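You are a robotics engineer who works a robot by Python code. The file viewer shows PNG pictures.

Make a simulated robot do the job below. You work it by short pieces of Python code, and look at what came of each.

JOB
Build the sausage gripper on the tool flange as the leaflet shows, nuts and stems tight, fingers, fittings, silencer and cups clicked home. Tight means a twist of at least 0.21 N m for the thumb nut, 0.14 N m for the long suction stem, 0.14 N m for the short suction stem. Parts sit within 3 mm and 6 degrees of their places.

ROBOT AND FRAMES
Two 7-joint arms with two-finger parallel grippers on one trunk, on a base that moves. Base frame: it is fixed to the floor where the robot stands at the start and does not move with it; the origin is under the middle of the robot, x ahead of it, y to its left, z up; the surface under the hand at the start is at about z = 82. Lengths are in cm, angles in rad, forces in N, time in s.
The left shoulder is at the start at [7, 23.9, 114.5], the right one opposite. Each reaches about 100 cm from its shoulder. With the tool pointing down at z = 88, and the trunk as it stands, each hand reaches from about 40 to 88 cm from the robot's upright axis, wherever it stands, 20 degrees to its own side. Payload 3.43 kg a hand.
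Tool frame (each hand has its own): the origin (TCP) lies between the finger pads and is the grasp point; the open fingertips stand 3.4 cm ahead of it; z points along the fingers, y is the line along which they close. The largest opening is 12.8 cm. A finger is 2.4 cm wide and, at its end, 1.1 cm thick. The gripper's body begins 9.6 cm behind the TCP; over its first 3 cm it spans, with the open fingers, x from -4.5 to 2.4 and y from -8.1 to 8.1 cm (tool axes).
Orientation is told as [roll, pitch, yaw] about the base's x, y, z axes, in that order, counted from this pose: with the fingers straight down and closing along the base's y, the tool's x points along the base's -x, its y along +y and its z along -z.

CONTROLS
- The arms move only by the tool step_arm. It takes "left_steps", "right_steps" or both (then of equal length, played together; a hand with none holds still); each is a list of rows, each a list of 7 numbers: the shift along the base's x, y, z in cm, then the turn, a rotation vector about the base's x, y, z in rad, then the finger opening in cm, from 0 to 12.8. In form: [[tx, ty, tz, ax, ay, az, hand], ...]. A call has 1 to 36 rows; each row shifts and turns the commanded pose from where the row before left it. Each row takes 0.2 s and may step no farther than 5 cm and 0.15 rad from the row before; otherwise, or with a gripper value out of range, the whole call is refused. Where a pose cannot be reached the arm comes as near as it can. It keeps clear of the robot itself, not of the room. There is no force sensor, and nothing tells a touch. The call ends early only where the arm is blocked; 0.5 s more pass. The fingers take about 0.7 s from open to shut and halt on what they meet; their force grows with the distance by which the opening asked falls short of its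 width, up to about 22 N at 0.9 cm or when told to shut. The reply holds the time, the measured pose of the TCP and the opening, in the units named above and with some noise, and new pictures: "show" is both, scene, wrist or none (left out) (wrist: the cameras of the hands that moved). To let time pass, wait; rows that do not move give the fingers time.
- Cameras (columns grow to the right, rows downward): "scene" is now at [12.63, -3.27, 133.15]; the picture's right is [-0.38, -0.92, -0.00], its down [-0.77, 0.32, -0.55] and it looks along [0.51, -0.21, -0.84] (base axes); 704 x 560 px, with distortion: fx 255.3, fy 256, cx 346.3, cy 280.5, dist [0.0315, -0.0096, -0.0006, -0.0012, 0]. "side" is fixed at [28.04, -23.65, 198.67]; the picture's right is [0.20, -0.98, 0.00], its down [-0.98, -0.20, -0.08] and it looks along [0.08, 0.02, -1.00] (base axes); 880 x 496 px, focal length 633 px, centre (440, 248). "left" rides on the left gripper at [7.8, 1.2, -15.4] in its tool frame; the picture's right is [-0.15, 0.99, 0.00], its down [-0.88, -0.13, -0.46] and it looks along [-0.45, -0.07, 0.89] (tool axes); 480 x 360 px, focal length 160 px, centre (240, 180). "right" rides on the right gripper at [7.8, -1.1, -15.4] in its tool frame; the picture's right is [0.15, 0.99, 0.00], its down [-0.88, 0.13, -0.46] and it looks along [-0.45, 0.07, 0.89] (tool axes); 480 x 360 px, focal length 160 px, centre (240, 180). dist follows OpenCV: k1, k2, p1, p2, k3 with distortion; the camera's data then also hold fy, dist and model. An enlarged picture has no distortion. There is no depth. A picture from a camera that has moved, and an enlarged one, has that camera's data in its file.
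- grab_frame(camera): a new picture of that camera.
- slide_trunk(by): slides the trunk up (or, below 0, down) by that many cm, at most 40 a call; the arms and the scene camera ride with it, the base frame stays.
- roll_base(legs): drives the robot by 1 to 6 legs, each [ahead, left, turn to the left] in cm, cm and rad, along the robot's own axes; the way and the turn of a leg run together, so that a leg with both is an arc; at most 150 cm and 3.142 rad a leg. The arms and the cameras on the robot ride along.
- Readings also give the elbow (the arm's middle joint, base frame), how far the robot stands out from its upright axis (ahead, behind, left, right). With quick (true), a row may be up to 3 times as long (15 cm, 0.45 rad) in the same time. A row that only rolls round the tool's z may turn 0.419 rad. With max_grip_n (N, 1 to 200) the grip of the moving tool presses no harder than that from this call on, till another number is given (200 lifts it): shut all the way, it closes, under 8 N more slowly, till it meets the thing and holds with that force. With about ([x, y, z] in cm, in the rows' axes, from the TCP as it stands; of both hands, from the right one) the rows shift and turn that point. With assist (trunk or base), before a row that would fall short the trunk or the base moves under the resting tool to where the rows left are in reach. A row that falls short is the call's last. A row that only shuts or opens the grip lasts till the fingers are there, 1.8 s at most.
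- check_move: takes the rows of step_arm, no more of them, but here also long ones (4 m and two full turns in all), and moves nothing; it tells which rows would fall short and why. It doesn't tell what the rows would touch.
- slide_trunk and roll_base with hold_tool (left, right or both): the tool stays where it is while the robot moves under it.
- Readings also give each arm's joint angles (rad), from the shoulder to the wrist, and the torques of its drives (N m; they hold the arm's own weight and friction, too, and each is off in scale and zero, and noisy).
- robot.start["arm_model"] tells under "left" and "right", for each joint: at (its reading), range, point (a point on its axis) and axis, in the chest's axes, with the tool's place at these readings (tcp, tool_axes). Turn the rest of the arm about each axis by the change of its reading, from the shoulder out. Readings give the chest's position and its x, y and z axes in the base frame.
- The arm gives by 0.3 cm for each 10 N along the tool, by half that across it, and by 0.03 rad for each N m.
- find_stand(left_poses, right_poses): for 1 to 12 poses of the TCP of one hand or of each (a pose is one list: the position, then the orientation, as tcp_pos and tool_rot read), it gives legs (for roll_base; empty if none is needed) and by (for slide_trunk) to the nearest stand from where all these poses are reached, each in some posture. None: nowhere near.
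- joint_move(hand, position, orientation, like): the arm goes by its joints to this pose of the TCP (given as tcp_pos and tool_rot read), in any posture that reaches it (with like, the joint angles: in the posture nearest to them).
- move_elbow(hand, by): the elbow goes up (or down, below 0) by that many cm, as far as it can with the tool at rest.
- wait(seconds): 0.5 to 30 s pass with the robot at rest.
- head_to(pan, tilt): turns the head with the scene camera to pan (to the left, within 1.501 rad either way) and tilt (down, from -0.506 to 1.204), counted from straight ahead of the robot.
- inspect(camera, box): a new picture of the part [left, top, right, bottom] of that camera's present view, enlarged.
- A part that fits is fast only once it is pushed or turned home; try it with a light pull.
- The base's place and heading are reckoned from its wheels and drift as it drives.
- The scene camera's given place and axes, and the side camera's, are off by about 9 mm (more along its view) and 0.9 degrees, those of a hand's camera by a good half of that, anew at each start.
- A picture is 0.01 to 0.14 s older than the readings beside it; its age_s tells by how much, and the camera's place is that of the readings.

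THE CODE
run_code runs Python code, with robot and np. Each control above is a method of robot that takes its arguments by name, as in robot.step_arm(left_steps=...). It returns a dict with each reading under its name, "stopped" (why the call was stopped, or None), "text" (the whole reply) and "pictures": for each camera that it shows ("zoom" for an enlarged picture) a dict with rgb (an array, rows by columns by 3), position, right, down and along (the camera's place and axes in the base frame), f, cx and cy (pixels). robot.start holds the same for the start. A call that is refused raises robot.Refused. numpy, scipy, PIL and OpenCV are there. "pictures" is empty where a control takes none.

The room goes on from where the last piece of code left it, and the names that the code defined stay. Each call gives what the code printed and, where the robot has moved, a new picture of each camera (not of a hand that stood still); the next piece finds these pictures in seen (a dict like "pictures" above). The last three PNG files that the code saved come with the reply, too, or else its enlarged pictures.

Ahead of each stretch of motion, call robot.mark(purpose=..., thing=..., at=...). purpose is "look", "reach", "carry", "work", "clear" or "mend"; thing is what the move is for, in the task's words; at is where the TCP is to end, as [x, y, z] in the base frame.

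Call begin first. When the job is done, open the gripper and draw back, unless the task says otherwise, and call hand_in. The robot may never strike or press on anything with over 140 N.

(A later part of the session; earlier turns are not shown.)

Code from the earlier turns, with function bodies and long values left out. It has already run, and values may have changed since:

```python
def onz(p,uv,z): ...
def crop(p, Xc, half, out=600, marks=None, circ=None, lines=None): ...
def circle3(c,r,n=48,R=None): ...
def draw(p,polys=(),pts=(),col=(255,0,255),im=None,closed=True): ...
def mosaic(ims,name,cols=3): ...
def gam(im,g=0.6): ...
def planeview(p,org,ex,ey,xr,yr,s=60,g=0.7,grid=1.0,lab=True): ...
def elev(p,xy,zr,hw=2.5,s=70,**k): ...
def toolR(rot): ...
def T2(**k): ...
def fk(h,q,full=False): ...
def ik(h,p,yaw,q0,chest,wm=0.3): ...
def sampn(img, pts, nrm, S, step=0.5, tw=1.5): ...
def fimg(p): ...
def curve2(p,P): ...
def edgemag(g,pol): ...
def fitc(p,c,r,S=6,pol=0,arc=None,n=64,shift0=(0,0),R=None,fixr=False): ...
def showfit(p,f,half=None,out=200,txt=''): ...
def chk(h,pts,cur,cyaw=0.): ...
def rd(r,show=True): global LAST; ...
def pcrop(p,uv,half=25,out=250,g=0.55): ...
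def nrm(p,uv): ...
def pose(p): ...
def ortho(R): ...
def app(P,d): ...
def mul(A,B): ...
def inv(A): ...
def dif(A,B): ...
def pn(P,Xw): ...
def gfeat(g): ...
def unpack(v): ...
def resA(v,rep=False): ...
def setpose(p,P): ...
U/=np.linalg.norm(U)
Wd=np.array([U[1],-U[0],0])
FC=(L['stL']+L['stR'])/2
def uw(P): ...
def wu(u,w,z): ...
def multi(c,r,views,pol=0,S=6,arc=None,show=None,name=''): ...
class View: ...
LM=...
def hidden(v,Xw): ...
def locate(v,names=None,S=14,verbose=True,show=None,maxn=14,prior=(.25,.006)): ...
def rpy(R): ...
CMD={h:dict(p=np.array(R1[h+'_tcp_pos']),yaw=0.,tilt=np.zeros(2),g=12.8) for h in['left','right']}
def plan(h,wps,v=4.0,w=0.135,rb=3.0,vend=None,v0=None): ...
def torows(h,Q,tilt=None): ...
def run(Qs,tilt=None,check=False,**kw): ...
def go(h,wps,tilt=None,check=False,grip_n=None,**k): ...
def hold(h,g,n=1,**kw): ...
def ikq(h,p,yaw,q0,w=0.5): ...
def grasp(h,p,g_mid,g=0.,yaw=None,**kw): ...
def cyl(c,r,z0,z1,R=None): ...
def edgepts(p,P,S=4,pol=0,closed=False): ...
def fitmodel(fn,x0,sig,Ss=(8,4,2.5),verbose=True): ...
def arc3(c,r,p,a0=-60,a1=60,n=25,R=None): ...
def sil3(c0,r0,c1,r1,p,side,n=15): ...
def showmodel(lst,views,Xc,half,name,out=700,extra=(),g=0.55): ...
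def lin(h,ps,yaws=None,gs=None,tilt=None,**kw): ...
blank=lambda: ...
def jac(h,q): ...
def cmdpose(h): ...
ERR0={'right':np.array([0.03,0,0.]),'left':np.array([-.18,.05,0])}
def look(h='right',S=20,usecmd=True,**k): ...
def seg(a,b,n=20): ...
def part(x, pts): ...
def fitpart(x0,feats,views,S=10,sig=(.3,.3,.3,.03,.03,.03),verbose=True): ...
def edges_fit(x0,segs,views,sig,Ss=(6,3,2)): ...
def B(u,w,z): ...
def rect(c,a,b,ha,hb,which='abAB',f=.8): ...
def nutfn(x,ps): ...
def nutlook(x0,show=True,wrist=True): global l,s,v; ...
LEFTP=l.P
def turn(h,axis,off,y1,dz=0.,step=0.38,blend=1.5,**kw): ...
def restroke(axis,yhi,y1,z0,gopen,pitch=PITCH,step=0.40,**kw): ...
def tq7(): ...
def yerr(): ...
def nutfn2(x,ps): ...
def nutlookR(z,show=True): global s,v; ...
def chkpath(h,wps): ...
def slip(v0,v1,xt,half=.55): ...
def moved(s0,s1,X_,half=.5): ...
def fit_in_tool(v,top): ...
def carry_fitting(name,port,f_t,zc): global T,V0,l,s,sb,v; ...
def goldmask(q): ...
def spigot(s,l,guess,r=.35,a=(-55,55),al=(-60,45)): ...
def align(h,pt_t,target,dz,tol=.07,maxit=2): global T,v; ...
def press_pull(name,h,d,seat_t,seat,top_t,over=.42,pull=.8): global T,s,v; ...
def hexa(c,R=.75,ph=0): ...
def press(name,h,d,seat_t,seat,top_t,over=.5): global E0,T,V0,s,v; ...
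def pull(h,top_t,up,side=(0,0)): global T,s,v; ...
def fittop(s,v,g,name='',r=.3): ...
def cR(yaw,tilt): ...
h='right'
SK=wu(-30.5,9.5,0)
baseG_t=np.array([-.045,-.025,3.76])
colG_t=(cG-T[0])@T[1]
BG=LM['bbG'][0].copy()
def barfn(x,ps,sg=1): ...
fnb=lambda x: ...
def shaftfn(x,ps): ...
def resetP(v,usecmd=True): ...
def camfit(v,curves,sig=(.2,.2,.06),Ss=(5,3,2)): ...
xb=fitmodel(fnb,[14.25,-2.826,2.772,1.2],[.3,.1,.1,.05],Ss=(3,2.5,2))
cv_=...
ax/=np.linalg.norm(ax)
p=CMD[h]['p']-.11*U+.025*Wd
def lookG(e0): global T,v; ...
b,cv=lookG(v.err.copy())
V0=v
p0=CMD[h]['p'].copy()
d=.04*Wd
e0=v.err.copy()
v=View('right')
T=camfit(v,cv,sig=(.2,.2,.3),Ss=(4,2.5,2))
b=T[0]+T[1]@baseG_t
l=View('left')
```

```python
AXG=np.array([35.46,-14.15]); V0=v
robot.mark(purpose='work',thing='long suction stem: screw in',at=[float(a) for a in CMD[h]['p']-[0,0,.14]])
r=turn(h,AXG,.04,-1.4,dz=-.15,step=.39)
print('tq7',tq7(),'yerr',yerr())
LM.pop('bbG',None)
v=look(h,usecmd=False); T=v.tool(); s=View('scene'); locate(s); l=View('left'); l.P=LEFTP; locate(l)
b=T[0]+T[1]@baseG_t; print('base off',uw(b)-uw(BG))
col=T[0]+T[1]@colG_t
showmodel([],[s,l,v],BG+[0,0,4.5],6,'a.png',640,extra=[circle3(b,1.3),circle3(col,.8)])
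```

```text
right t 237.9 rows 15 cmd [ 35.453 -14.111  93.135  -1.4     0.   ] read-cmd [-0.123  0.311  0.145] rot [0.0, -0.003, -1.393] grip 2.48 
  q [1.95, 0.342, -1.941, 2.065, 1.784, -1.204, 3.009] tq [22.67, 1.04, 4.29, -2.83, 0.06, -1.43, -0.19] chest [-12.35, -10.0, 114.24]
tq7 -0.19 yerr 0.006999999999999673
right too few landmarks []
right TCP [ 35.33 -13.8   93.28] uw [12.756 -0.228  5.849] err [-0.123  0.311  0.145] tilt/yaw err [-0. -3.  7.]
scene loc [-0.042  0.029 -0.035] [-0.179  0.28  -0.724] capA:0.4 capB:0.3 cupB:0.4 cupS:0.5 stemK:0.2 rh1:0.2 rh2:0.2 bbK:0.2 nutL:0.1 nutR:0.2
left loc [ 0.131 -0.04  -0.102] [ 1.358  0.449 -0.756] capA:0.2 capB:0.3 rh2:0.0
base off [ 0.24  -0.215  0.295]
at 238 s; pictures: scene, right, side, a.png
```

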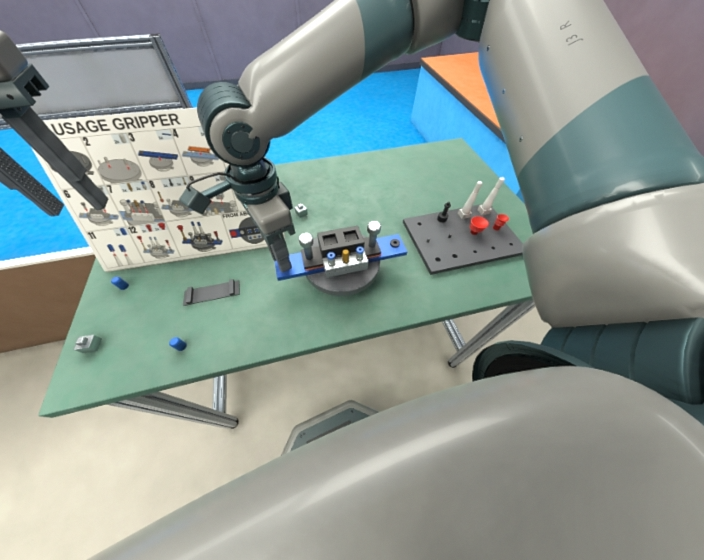

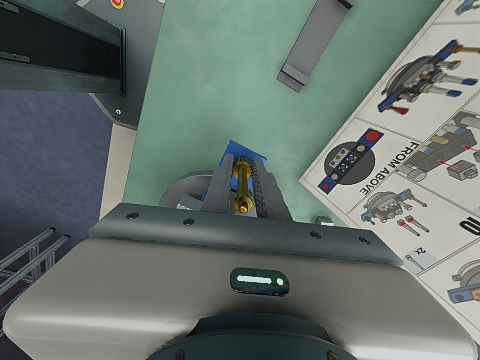

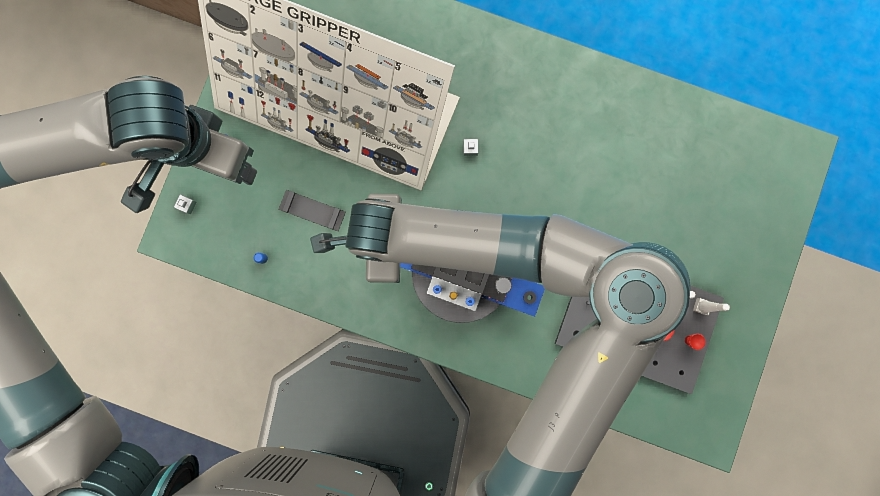

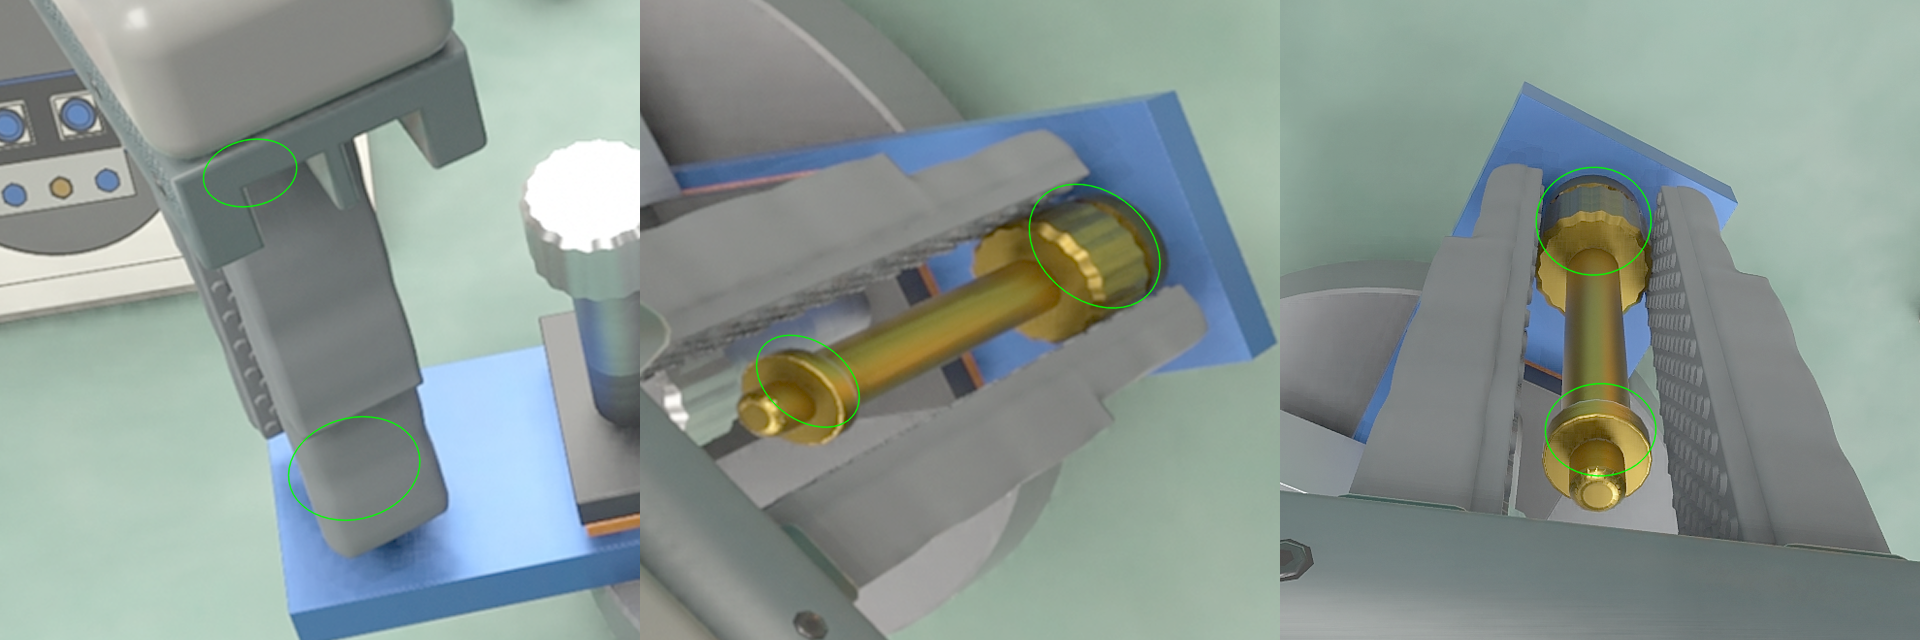

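```python
cv2_=[seg(wu(xb[0],-2.5,1.2),wu(xb[0],2.5,1.2)),seg(wu(14.2,xb[1],1.2),wu(12.6,xb[1],1.2)),seg(wu(xb[0],-2.5,0),wu(xb[0],2.5,0)),seg(wu(14.2,xb[2],1.2),wu(13.6,xb[2],1.2)),arc3(wu(0,0,-.018),8.692,v.p,-100,-55)]
T=camfit(v,cv2_[:4],sig=(.2,.2,.1),Ss=(4,2.5,2))
g=BG+[0,0,8.475+.3]; show=[]
for vv in (l,v): vv.around(g,1.6)
cc,_=multi(g,.79,[l.p,v.p],0,10,show=show,name='collar'); print('collar off',uw(cc)-uw(BG)-[0,0,8.475])
mosaic(showmodel([(v.p,c) for c in cv2_],[l,v],BG+[0,0,4.5],6,None,640,extra=[circle3(cc,.8)])+show,'a.png',4)
```

```text
fit [ 0.045  0.093 -0.142] +- [0.005 0.004 0.019] med res [0.28, 0.08, 0.07, 0.08]
right TCP uw [12.8   -0.135  5.708] err [-0.024  0.34   0.003]
collar [ 35.454 -14.004  98.258] r 0.759 [[0.3, -1.2], [1.6, 2.3]] [12.574 -0.073 10.827]
collar off [ 0.119 -0.056  0.557]
at 238 s; pictures: none, as the robot has not moved
```

```python
g=BG+[0,0,8.475+.3]
mosaic(showmodel([(v.p,c) for c in cv2_],[l,v],g,2,None,640,extra=[circle3(g,.8),circle3(g-[0,0,.4],.8)])+showmodel([(v.p,c) for c in cv2_],[v],BG,4,None,640,extra=[circle3(BG+[0,0,.3],1.3),circle3(BG+[0,0,2.0],1.3)]),'a.png',3)
```

```text
at 238 s; pictures: a.png
```

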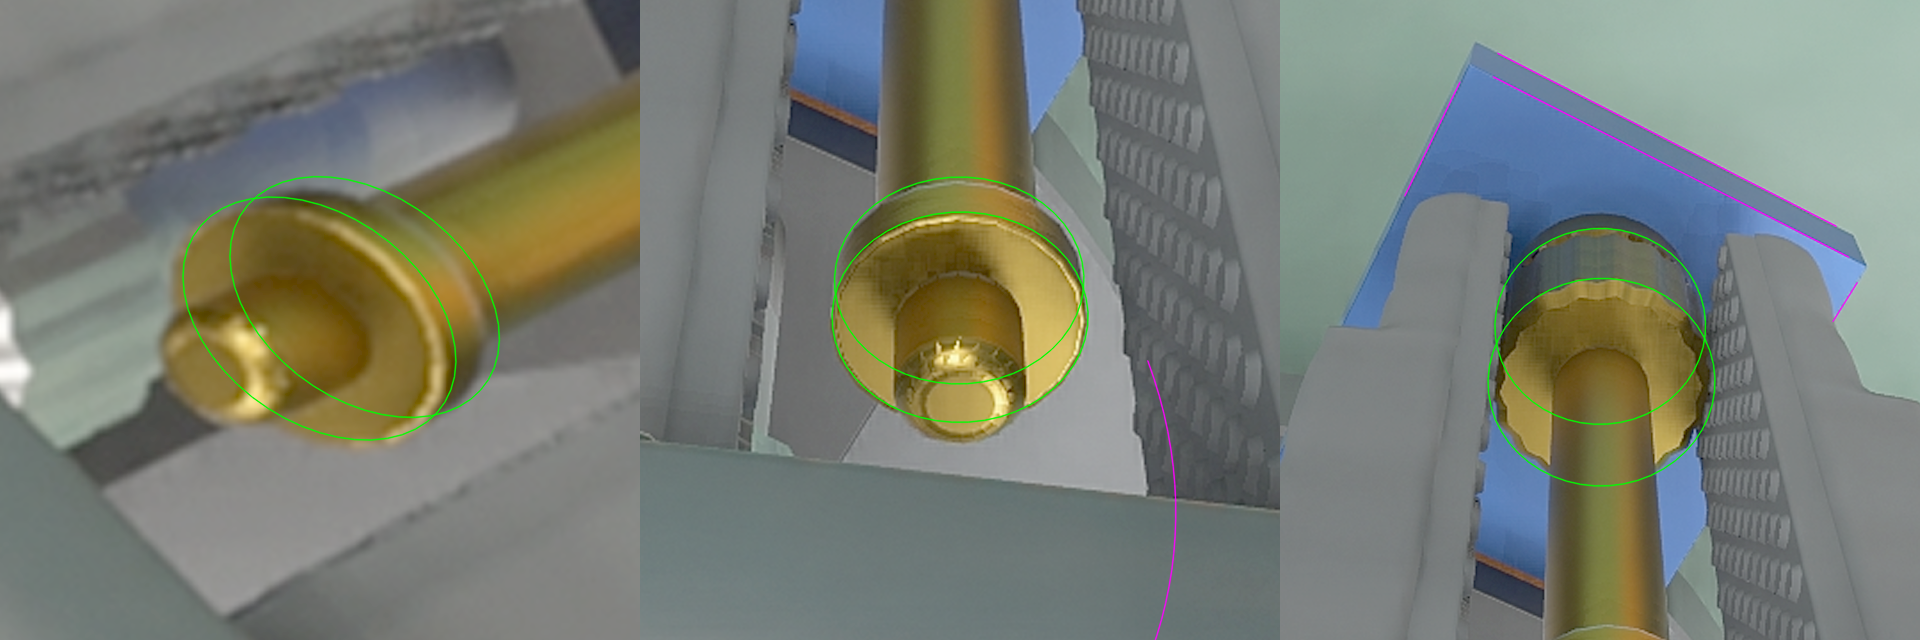

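```python
def windback(axis,yhi,z0,gopen,step=.40):
    c=CMD['right']; p=c['p']; Q=[np.r_[p,c['yaw'],c['g']],np.r_[p,c['yaw'],gopen]]
    n=int(np.ceil((yhi-c['yaw'])/step)); pa=np.r_[axis,z0]
    for i in range(1,n+1): Q.append(np.r_[p+(pa-p)*min(1,i/4),c['yaw']+(yhi-c['yaw'])*i/n,gopen])
    return run({'right':np.array(Q)})
def stroke(axis,y1,pitch=.125,step=.40,z0=None):
    c=CMD['right']; p=c['p']; yhi=c['yaw']; pa=np.r_[axis,p[2] if z0 is None else z0]
    Q=[np.r_[p,yhi,c['g']],np.r_[pa,yhi,0.]]; n=int(np.ceil((yhi-y1)/step))
    for i in range(1,n+1): Q.append(np.r_[pa-[0,0,pitch*(yhi-y1)*i/n/2/np.pi],yhi+(y1-yhi)*i/n,0.])
    return run({'right':np.array(Q)})
TURNED=5.82
windback(AXG,4.4,93.25,3.6)
v=View('right'); resetP(v); T=camfit(v,cv,sig=(.2,.2,.15),Ss=(8,4,2.5,2)); print('TCP off',uw(T[0])-uw(BG))
l=View('left'); l.P=LEFTP; locate(l)
g=BG+[0,0,8.475+.36]
mosaic(showmodel([(v.p,c) for c in cv],[l,v],g,2,None,640,extra=[circle3(g,.8)])+showmodel([(v.p,c) for c in cv],[v],BG,4,None,640,extra=[circle3(BG+[0,0,.36],1.3),circle3(BG+[0,0,2.06],1.3)]),'a.png',3)
```

```text
right t 242.0 rows 16 cmd [ 35.46 -14.15  93.25   4.4    3.6 ] read-cmd [ 0.05 -0.01  0.11] rot [0.0, -0.006, -1.876] grip 3.64 
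  q [1.709, 0.398, -1.649, 2.063, 1.669, -1.494, -2.754] tq [22.22, -1.08, 6.99, -2.33, 0.2, -0.25, -0.23] chest [-12.24, -10.12, 114.19]
fit [0.007 0.086 0.008] +- [0.007 0.003 0.023] med res [0.54, 0.24, 0.19, 0.27, 0.38]
right TCP uw [12.442  0.071  5.827] err [ 0.116 -0.007  0.008]
TCP off [-0.012  0.089  4.033]
left loc [-0.035 -0.002 -0.008] [0.166 0.441 0.359] capA:0.3 capB:0.3 rh1:0.0 rh2:0.0
at 242 s; pictures: scene, right, side, a.png
```

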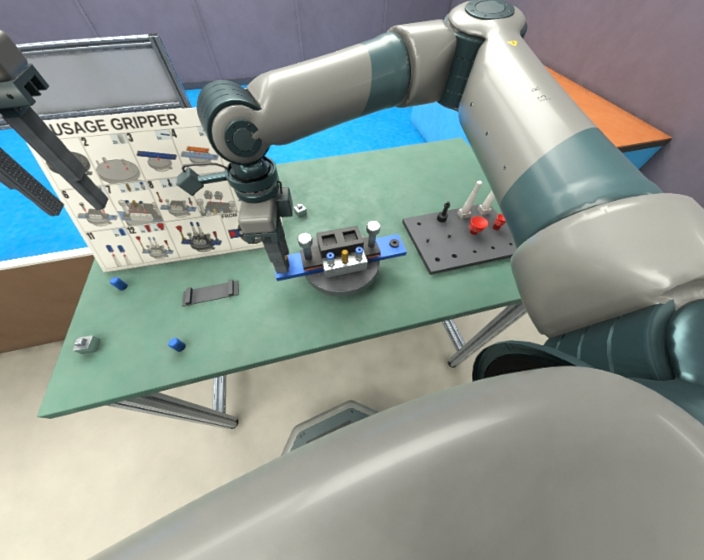

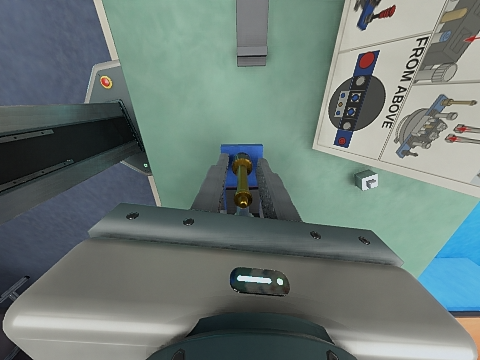

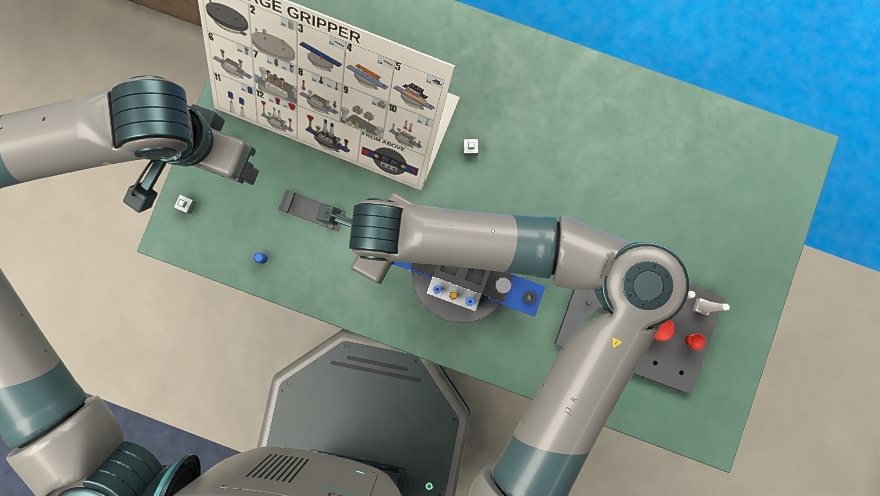

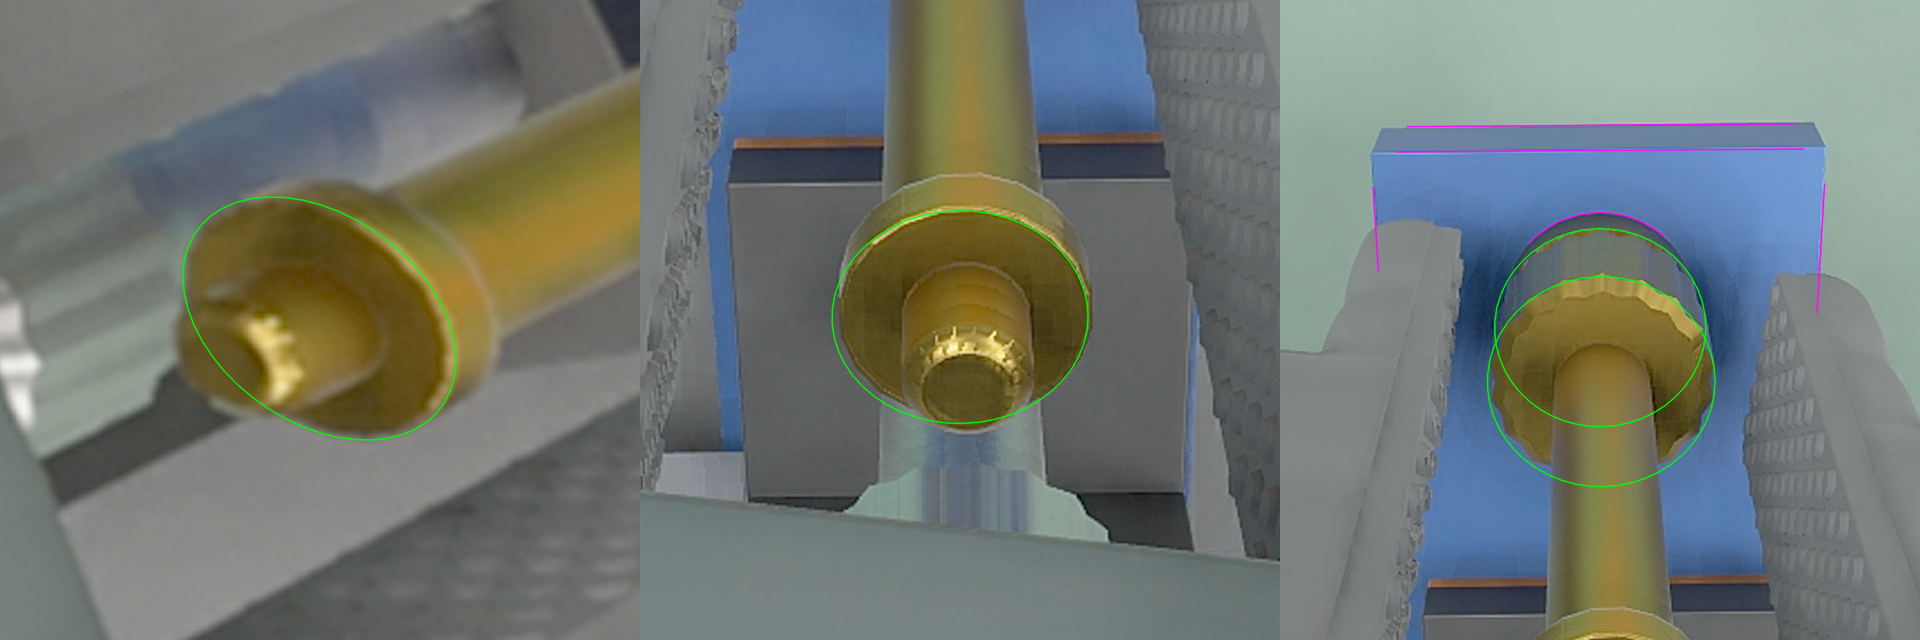

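```python
def colz(l,B,Lc,g,S=(5,3,2),a=80):
    l.around(B+[0,0,Lc+g],1.6); p=l.p
    f=lambda x:[(p,arc3(B+x[1]*Wd+[0,0,Lc+x[0]],.8,p,-a,a)),(p,arc3(B+x[1]*Wd+[0,0,Lc-.4+x[0]],.8,p,-a*.7,a*.7))]
    return fitmodel(f,[g,0],[.2,.1],S)
colz(l,BG,8.475,.37); L1=l
AXG=np.array([35.42,-14.15])
stroke(AXG,-.9); TURNED+=5.3; print('tq7',tq7(),'yerr',yerr(),TURNED)
windback(AXG,4.4,93.17,3.6)
l=View('left'); l.P=LEFTP; locate(l); colz(l,BG,8.475,.26); blank()
```

```text
fit [ 0.441 -0.02 ] +- [0.006 0.007] med res [0.29, 0.15]
right t 245.8 rows 15 cmd [ 35.42  -14.15   93.145  -0.9     0.   ] read-cmd [0.08  0.06  0.025] rot [-0.001, 0.003, -0.894] grip 2.44 
  q [1.913, 0.36, -1.902, 2.066, 1.763, -1.243, 2.517] tq [21.85, -2.07, 6.3, -1.37, 0.98, 0.29, -0.21] chest [-12.26, -10.12, 114.34]
tq7 -0.21 yerr 0.0060000000000011156 11.120000000000001
right t 249.7 rows 15 cmd [ 35.42 -14.15  93.17   4.4    3.6 ] read-cmd [ 0.05 -0.08 -0.04] rot [0.001, -0.005, -1.879] grip 3.62 
  q [1.705, 0.4, -1.651, 2.068, 1.662, -1.491, -2.747] tq [22.25, -1.35, 7.08, -1.79, 0.17, -0.26, -0.25] chest [-12.31, -10.09, 114.29]
left loc [-0.03  -0.01  -0.006] [0.371 0.499 0.298] capA:0.2 capB:0.2 rh1:0.0 rh2:0.0
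fit [ 0.324 -0.02 ] +- [0.006 0.008] med res [0.38, 0.15]
at 250 s; pictures: scene, side
```

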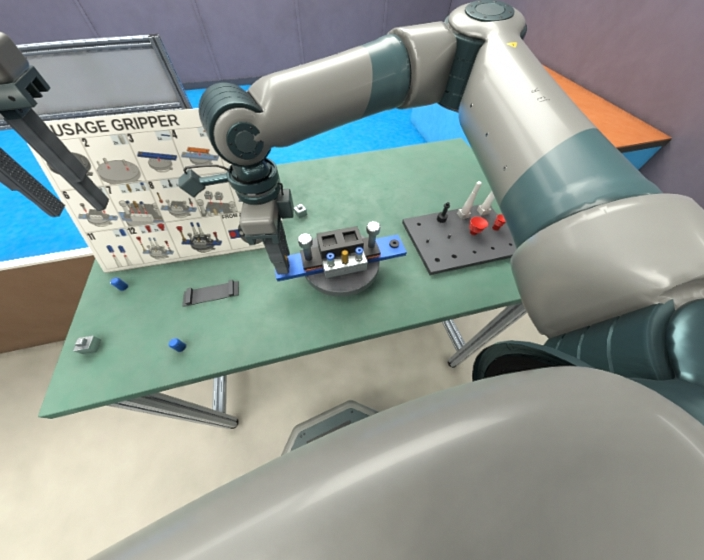

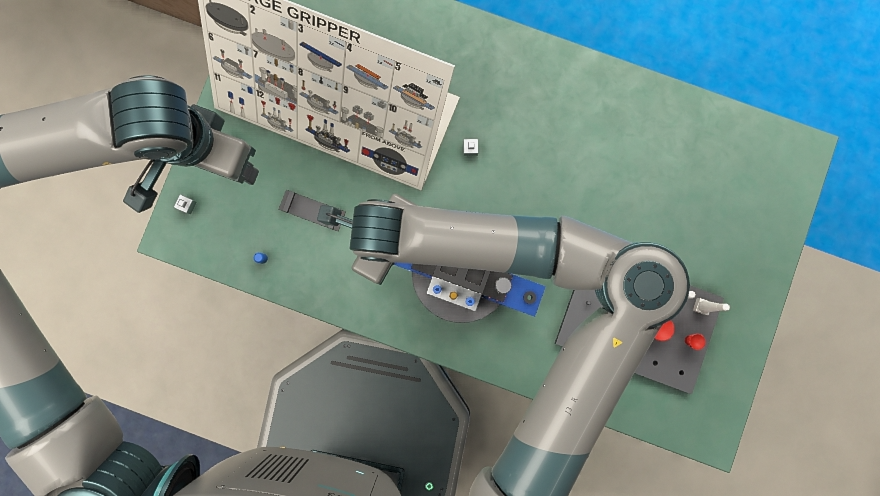

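```python
stroke(AXG,-.9,pitch=.135); TURNED+=5.3; print('tq7',tq7(),'yerr',yerr(),TURNED)
windback(AXG,4.4,93.07,3.6)
l=View('left'); l.P=LEFTP; locate(l); colz(l,BG,8.475,.21)
v=View('right'); resetP(v); T=camfit(v,cv,sig=(.2,.2,.15),Ss=(8,4,2.5,2)); print('TCP off',uw(T[0])-uw(BG))
s=View('scene'); locate(s)
showmodel([],[s,l,v],BG+[0,0,.8],2.2,'a.png',640,extra=[circle3(BG,1.196)])
```

```text
right t 253.5 rows 15 cmd [ 35.42  -14.15   93.056  -0.9     0.   ] read-cmd [ 0.02  -0.12   0.024] rot [0.0, 0.0, -0.899] grip 2.44 
  q [1.906, 0.361, -1.897, 2.065, 1.758, -1.251, 2.52] tq [21.21, -3.11, 6.16, -2.36, 0.64, 0.73, -0.21] chest [-12.31, -10.15, 114.32]
tq7 -0.21 yerr 0.0010000000000012221 16.42
right t 257.4 rows 15 cmd [ 35.42 -14.15  93.07   4.4    3.6 ] read-cmd [0.04 0.11 0.11] rot [0.003, -0.005, -1.876] grip 3.54 
  q [1.705, 0.396, -1.653, 2.068, 1.662, -1.491, -2.745] tq [22.17, -1.34, 7.04, -2.35, 0.19, -0.25, -0.23] chest [-12.31, -10.15, 114.22]
left loc [-0.017 -0.002 -0.019] [0.178 0.388 0.152] capA:0.2 capB:0.2 rh1:0.0 rh2:0.0
fit [ 0.196 -0.016] +- [0.006 0.009] med res [0.41, 0.15]
fit [ 0.003 -0.035 -0.07 ] +- [0.008 0.003 0.025] med res [0.63, 0.31, 0.27, 0.24, 0.52]
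right TCP uw [12.432 -0.089  5.569] err [-0.004  0.009 -0.07 ]
TCP off [-0.022 -0.071  3.774]
scene loc [-0.041 -0.018  0.001] [-0.335  0.279 -0.564] capA:0.3 capB:0.4 cupB:0.5 stemK:0.0 rh1:0.2 rh2:0.2 bbK:0.2 nutL:0.2 nutR:0.2
at 257 s; pictures: scene, side, a.png
```

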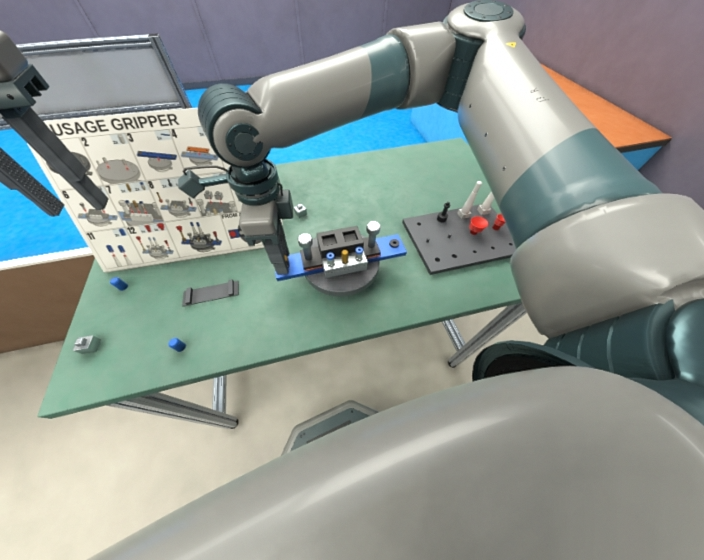

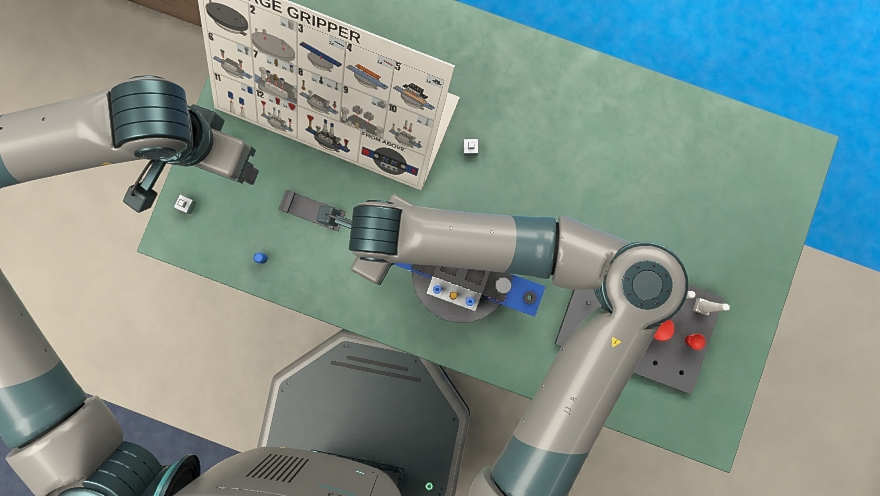

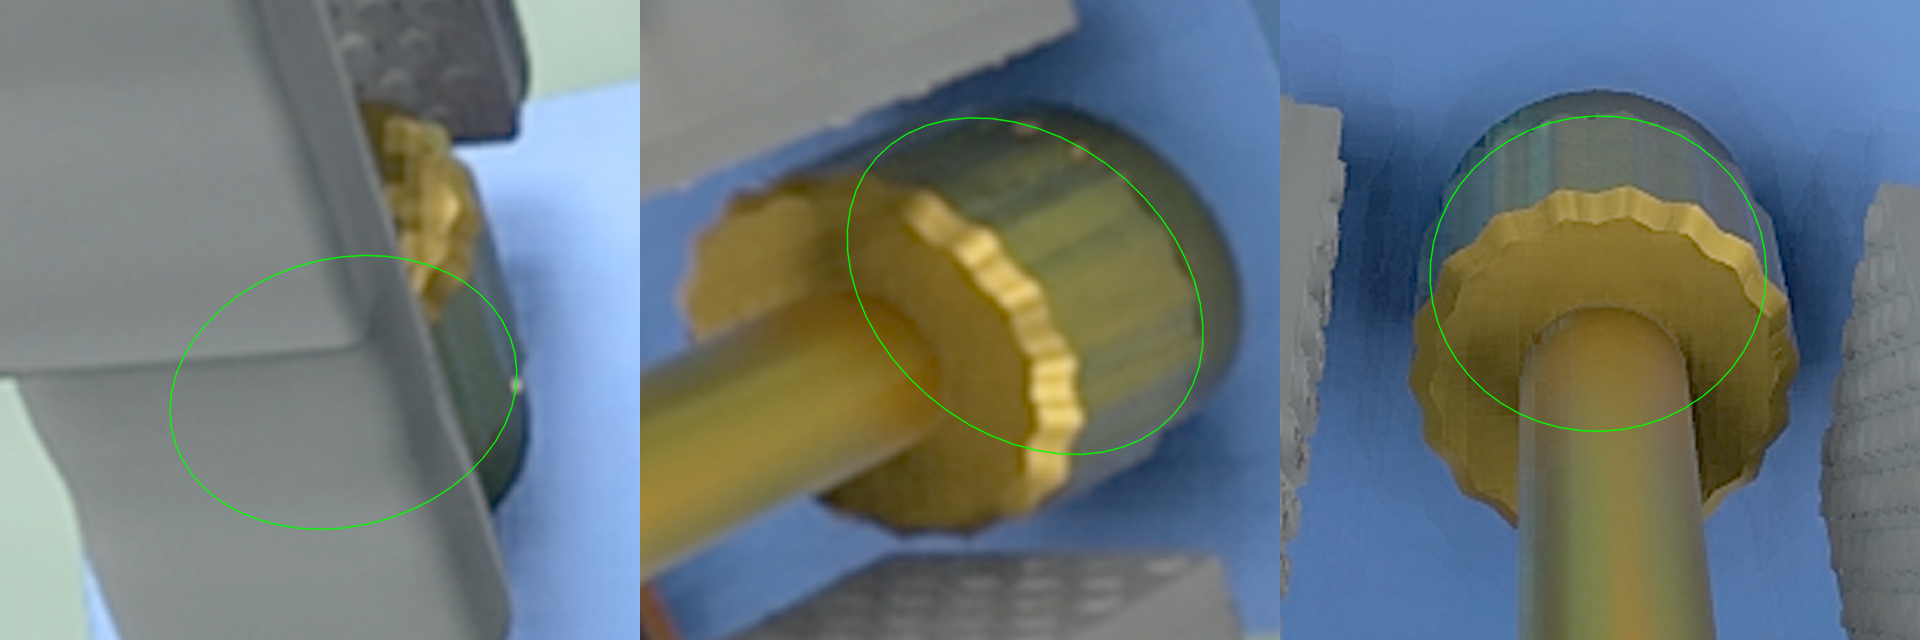

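```python
def tighten(axis,goal,ymin,pitch,base=-.205,step=.36,k=.5):
    global TURNED
    while True:
        tw=tq7()-base; c=CMD['right']
        if tw>=goal-.02: break
        st=step if tw<.05 else min(step,max(.07,(goal-tw)/k))
        if c['yaw']-st<ymin: print('end of stroke'); break
        import io,contextlib
        with contextlib.redirect_stdout(io.StringIO()):
            lin('right',[np.r_[axis,c['p'][2]-(pitch*st/2/np.pi if tw<.05 else 0)]],yaws=[c['yaw']-st])
        TURNED+=st; print('turned %.2f yaw %.2f twist %.2f yerr %.3f'%(TURNED,CMD['right']['yaw'],tq7()-base,yerr()),LAST['right_joint torques'])
stroke(AXG,2.05,pitch=.15); TURNED+=2.35; print('tq7',tq7(),'yerr',yerr(),TURNED)
tighten(AXG,.24,-1.0,.15)
```

```text
right t 259.6 rows 7 cmd [ 35.42  -14.15   93.014   2.05    0.   ] read-cmd [0.04  0.11  0.016] rot [0.0, 0.001, 2.057] grip 2.48 
  q [1.775, 0.389, -1.735, 2.068, 1.693, -1.41, -0.405] tq [22.45, -0.96, 5.61, -1.84, 0.8, -0.64, -0.1] chest [-12.23, -10.08, 114.09]
tq7 -0.1 yerr 0.007000000000000117 18.770000000000003
turned 19.04 yaw 1.78 twist 0.21 yerr 0.011 [21.2, -0.63, 4.85, -0.89, 1.42, -0.9, 0.01]
turned 19.11 yaw 1.71 twist 0.21 yerr 0.010 [21.45, 0.58, 5.6, -0.86, 1.07, -0.99, 0.01]
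turned 19.18 yaw 1.64 twist 0.23 yerr 0.012 [22.16, -0.84, 5.68, -1.67, 1.03, -0.73, 0.03]
at 262 s; pictures: scene, right, side
```

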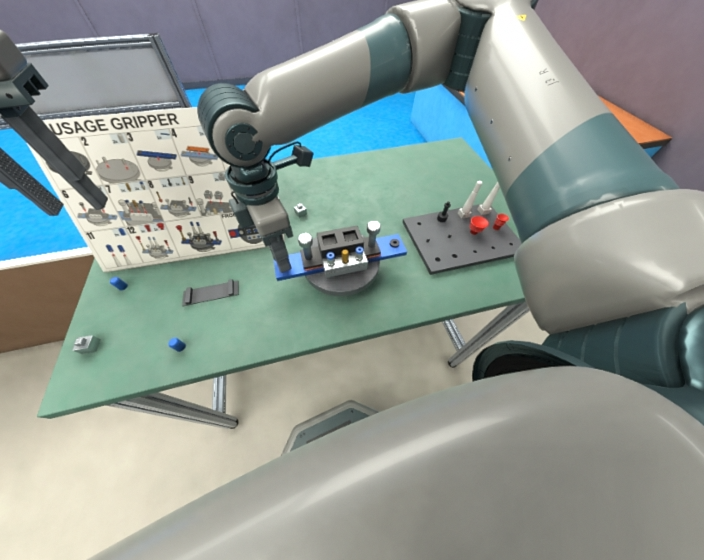

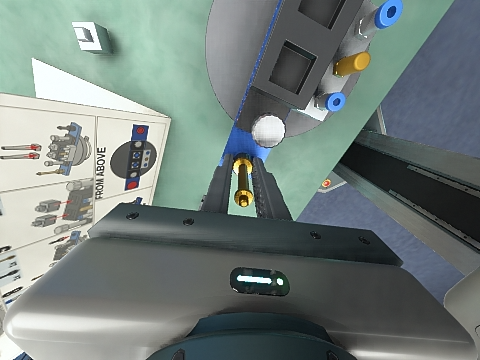

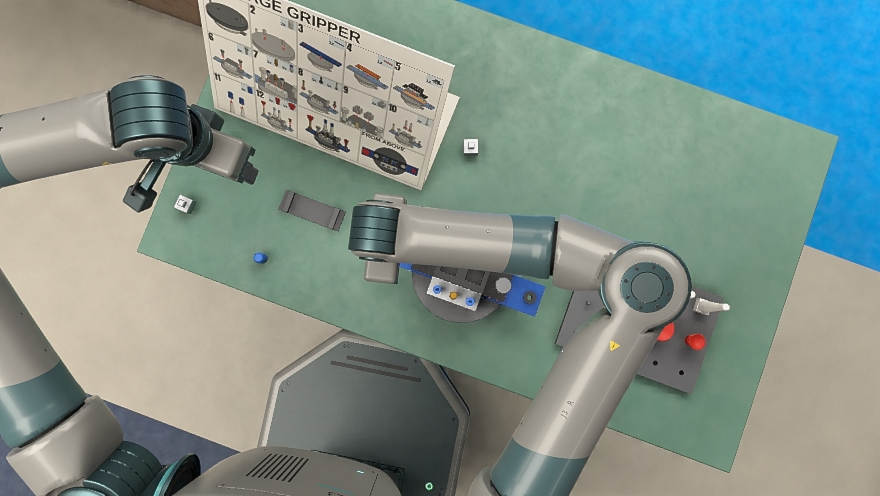

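```python
p=CMD[h]['p'].copy(); e=ERR0[h]; YK=3.1
robot.mark(purpose='clear',thing='long suction stem',at=[float(a) for a in p+[0,0,10]])
hold(h,3.8)
wps=[(p+[0,0,9.3],None,4.0),(p+[0,0,10.6]-2*U,1.72,4.0),(wu(-22,7,14.5)-e,YK-.35,4.0),(SK+[0,0,8]-e,YK,4.0),(SK+[0,0,2.0]-e,YK,4.0)]
robot.mark(purpose='reach',thing='short suction stem',at=[float(a) for a in wps[-1][0]])
go(h,wps,rb=[.8,2,6,2],w=.145)
v=look(h); s=View('scene'); locate(s)
l=View('left'); l.P=LEFTP; locate(l)
g=BG+[0,0,8.475]; show=[]
for vv in (s,l): vv.around(g,1.6)
cc,_=multi(g,.79,[s.p,l.p],0,6,show=show,name='collar'); print('collar off',uw(cc)-uw(BG)-[0,0,8.475])
mosaic([gam(s.crop(BG+[0,0,4],6,600)['rgb'],.7),gam(s.crop(SK,6,600)['rgb'],.7),gam(v.crop(SK,6,600)['rgb'],.7)],'a.png')
```

```text
right t 262.3 rows 1 cmd [ 35.42  -14.15   93.014   1.64    3.8  ] read-cmd [-0.2   -0.03  -0.084] rot [-0.002, 0.0, 1.645] grip 3.84 
  q [1.782, 0.391, -1.744, 2.072, 1.693, -1.4, 0.009] tq [22.74, -0.57, 6.73, -2.71, 0.16, -0.24, -0.25] chest [-12.25, -10.17, 114.11]
right t 267.2 rows 18 cmd [ 38.08  -58.049  89.431   3.1     4.   ] read-cmd [-0.07  -0.091 -0.021] rot [0.006, 0.0, 3.106] grip 3.95 
  q [1.614, 1.309, -1.655, 1.932, 1.559, -1.527, -2.482] tq [14.97, -2.14, 7.45, -1.24, 0.17, -0.25, -0.21] chest [-12.34, -10.39, 114.29]
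right loc [ 0.03  -0.027  0.103] [0.587 1.374 1.883] stemK:0.0 bbK:0.0
right TCP [ 38.102 -58.106  89.323] uw [-30.557   9.502   1.893] err [ 0.023 -0.057 -0.107] tilt/yaw err [7.976 0.871 4.947]
scene loc [-0.026 -0.016 -0.005] [-0.359  0.167 -0.417] capA:0.2 capB:0.4 cupB:0.5 cupS:0.6 stemK:0.7 rh1:0.2 rh2:0.3 bbK:0.3 nutL:0.2 nutR:0.2
left loc [-0.181  0.019  0.011] [0.294 1.152 0.593] capA:0.6 capB:0.5 rh1:0.0 rh2:0.0 nutL:0.2 nutR:0.3
collar [ 35.467 -14.136  97.735] r 0.762 [[0.0, -0.1], [0.1, -0.1]] [12.446 -0.039 10.304]
collar off [-0.009 -0.022  0.034]
at 267 s; pictures: scene, right, side, a.png
```

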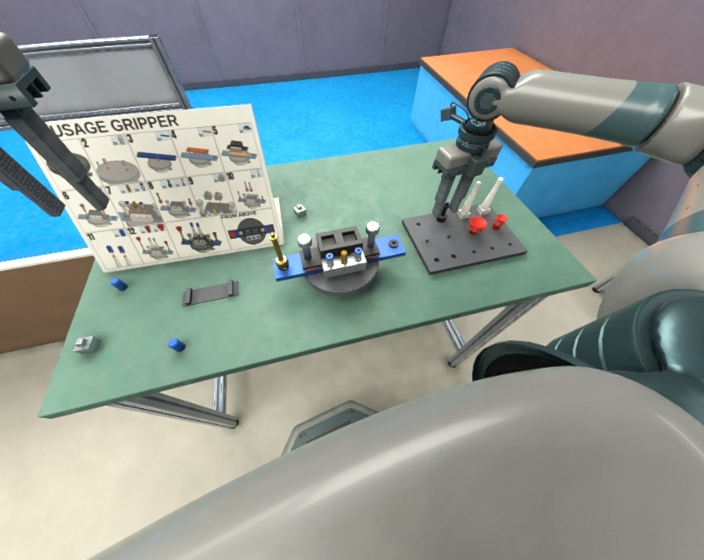

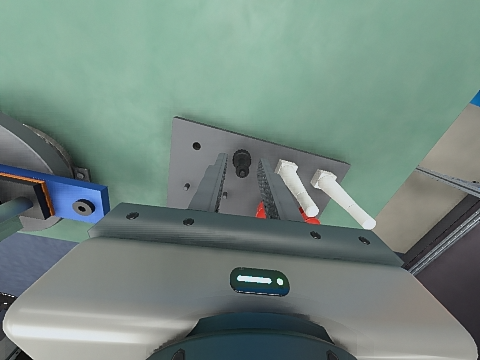

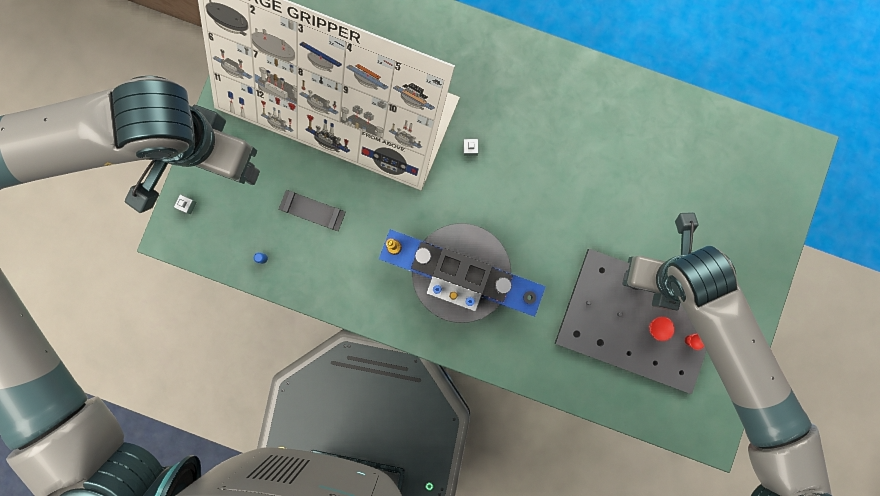

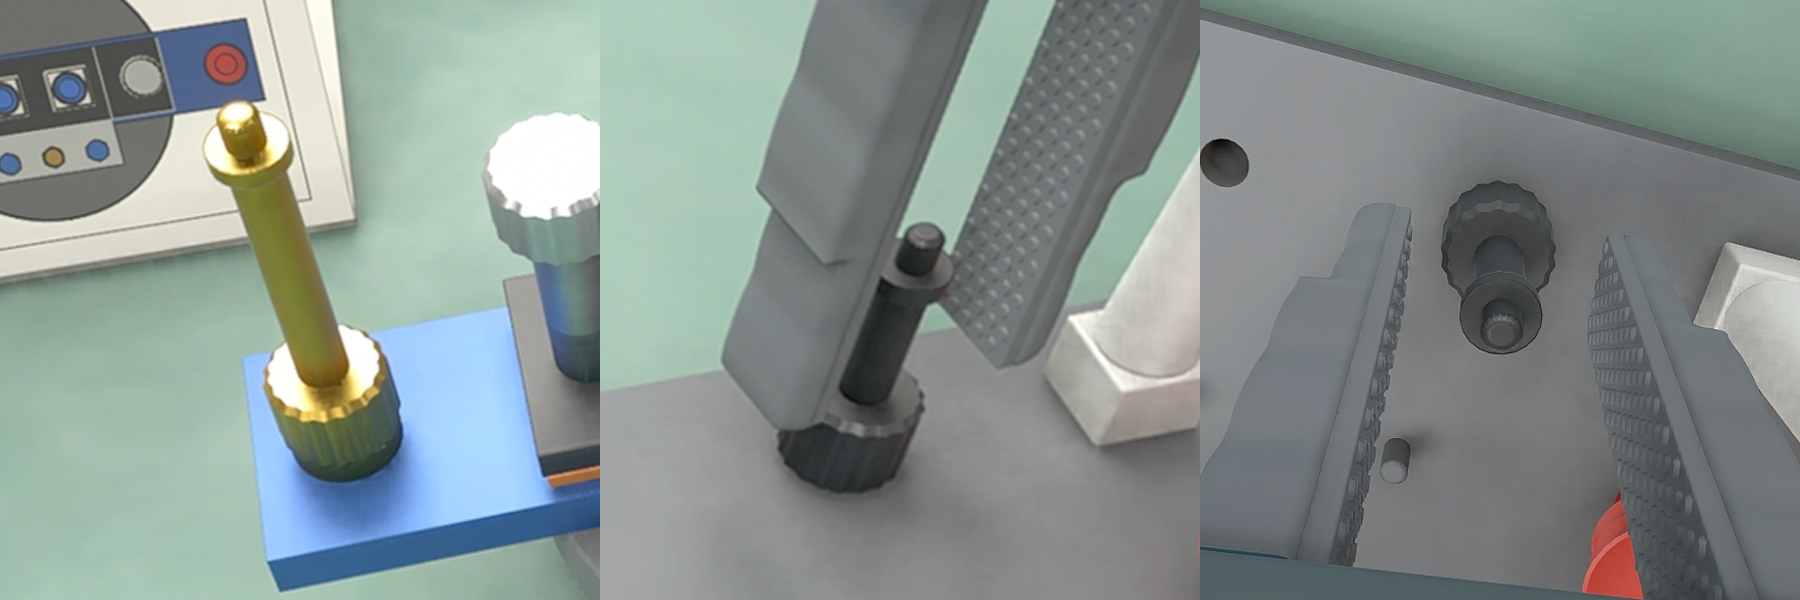

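```python
g=wu(-24,9.5,-4.1)
for vv in (s,v): vv.around(g,1.2)
c_,r_=multi(g,.52,[s.p,v.p],1,6,name='rhG'); LM['rhG']=(g,r_,1,.5)
T=v.tool(); tgt=SK+[0,0,-.40]; p=CMD[h]['p']+(tgt-T[0])*[.7,.7,1]-[0,0,.05]
robot.mark(purpose='reach',thing='short suction stem',at=[float(a) for a in p])
c=CMD[h]; y=c['yaw']
run({h:np.array([np.r_[c['p'],y,4.0],np.r_[p+[0,0,1.1],y,3.7],np.r_[p+[0,0,.3],y,3.4],np.r_[p,y,3.2],np.r_[p,y,0]])},{h:(-.009,-.001)})
LM.pop('stemK')
v=look(h); s=View('scene'); locate(s); T=v.tool()
for vv in (s,v): vv.around(SK+[0,0,.89],1.5)
f=fitc(v.p,SK+[0,0,.889],.79,S=6,pol=0); cK=onz(v.p,f['uv'],FC[2]+.889) if True else None
print('collar',uw(cK),f['r'],f['q'])
colK_t=(cK-T[0])@T[1]; baseK_t=(SK+[0,0,-4.1]-T[0])@T[1]; print('collar in tool',colK_t,'base in tool',baseK_t)
showmodel([],[s,v],SK+[0,0,-1.5],4,'a.png',640,extra=[circle3(cK,.8),circle3(SK+[0,0,-4.1],1.3),circle3(SK+[0,0,-2.4],1.3)])
```

```text
rhG [ 39.14  -51.633  83.311] r 0.559 [[0.1, 0.0], [-0.1, -0.1]] [-24.002   9.505  -4.12 ]
right t 268.1 rows 4 cmd [ 38.085 -58.009  87.088   3.1     0.   ] read-cmd [ 0.055 -0.041  0.252] rot [0.007, 0.001, 3.102] grip 2.42 
  q [1.573, 1.302, -1.665, 1.927, 1.531, -1.485, -2.478] tq [11.36, -1.19, 4.9, -0.7, 0.54, -0.06, -0.31] chest [-12.39, -10.36, 114.31]
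right loc [-0.024 -0.013 -0.13 ] [ 0.263 -1.305 -1.312] bbK:0.0 rhG:0.0
right TCP [ 38.185 -57.954  87.195] uw [-30.394   9.559  -0.235] err [0.1   0.055 0.107] tilt/yaw err [5.223 1.017 2.578]
scene loc [-0.029 -0.015  0.008] [-0.17   0.144 -0.419] capA:0.1 capB:0.4 cupB:0.6 cupS:0.7 rh1:0.2 rh2:0.3 bbK:0.3 nutL:0.1 nutR:0.2 rhG:0.2
Traceback (most recent call last):
  File "code117", line 13, in <module>
    print('collar',uw(cK),f['r'],f['q'])
                   ~~^^^^
  File "code23", line 14, in uw
    def uw(P): d=np.array(P)-FC; return np.array([d@U,d@Wd,d[2]])
                                                           ~^^^
IndexError: index 2 is out of bounds for axis 0 with size 1
at 268 s; pictures: scene, right, side, 2707_zoom.png, 2708_zoom.png, 2709_zoom.png
```

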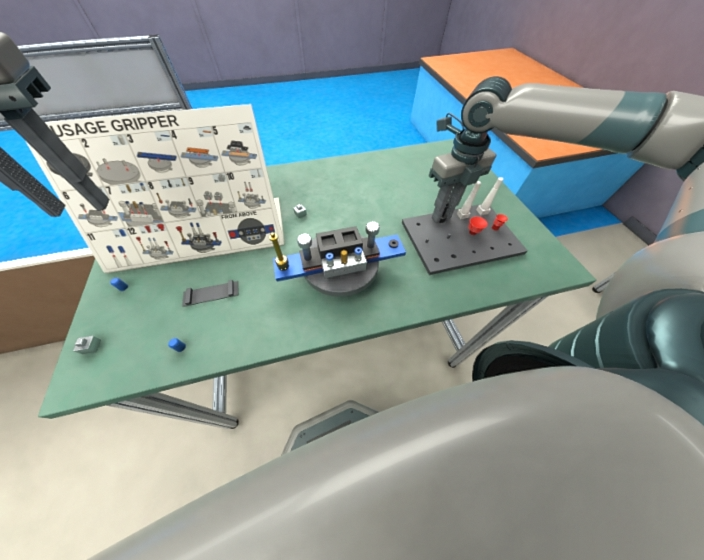

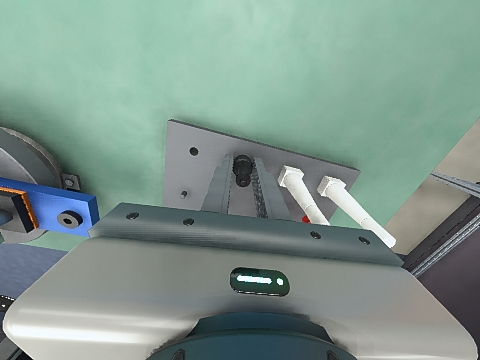

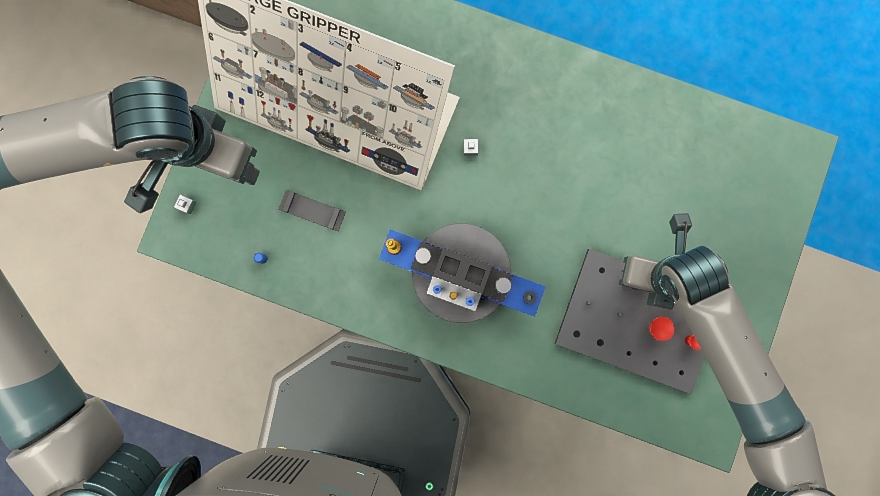

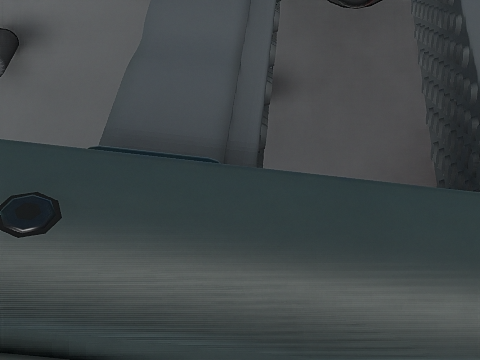

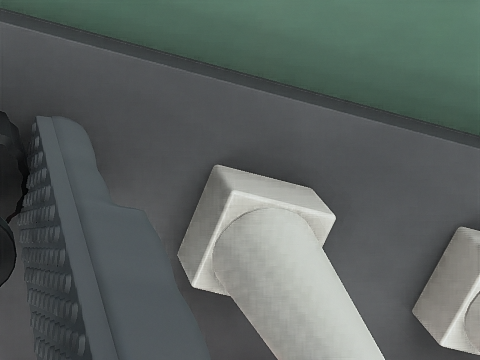

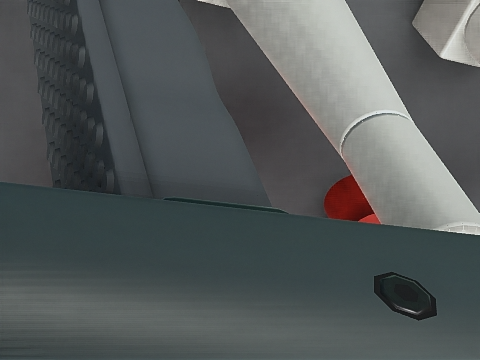

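```python
cK=np.array(onz(v.p,f['uv'],FC[2]+.889)).reshape(3)
print('collar',uw(cK),f['r'],f['q'])
colK_t=(cK-T[0])@T[1]; baseK_t=(SK+[0,0,-4.1]-T[0])@T[1]; print('collar in tool',colK_t,'base in tool',baseK_t)
showmodel([],[s,v],SK+[0,0,-1.5],3,'a.png',700,extra=[circle3(cK,.8),circle3(SK+[0,0,-4.1],1.3),circle3(SK+[0,0,-2.4],1.3)],g=.45)
```

```text
collar [-30.41    9.493   0.889] 0.7918932303437592 0.734375
collar in tool [-0.067  0.014 -1.124] base in tool [-0.075  0.078  3.865]
at 268 s; pictures: a.png
```

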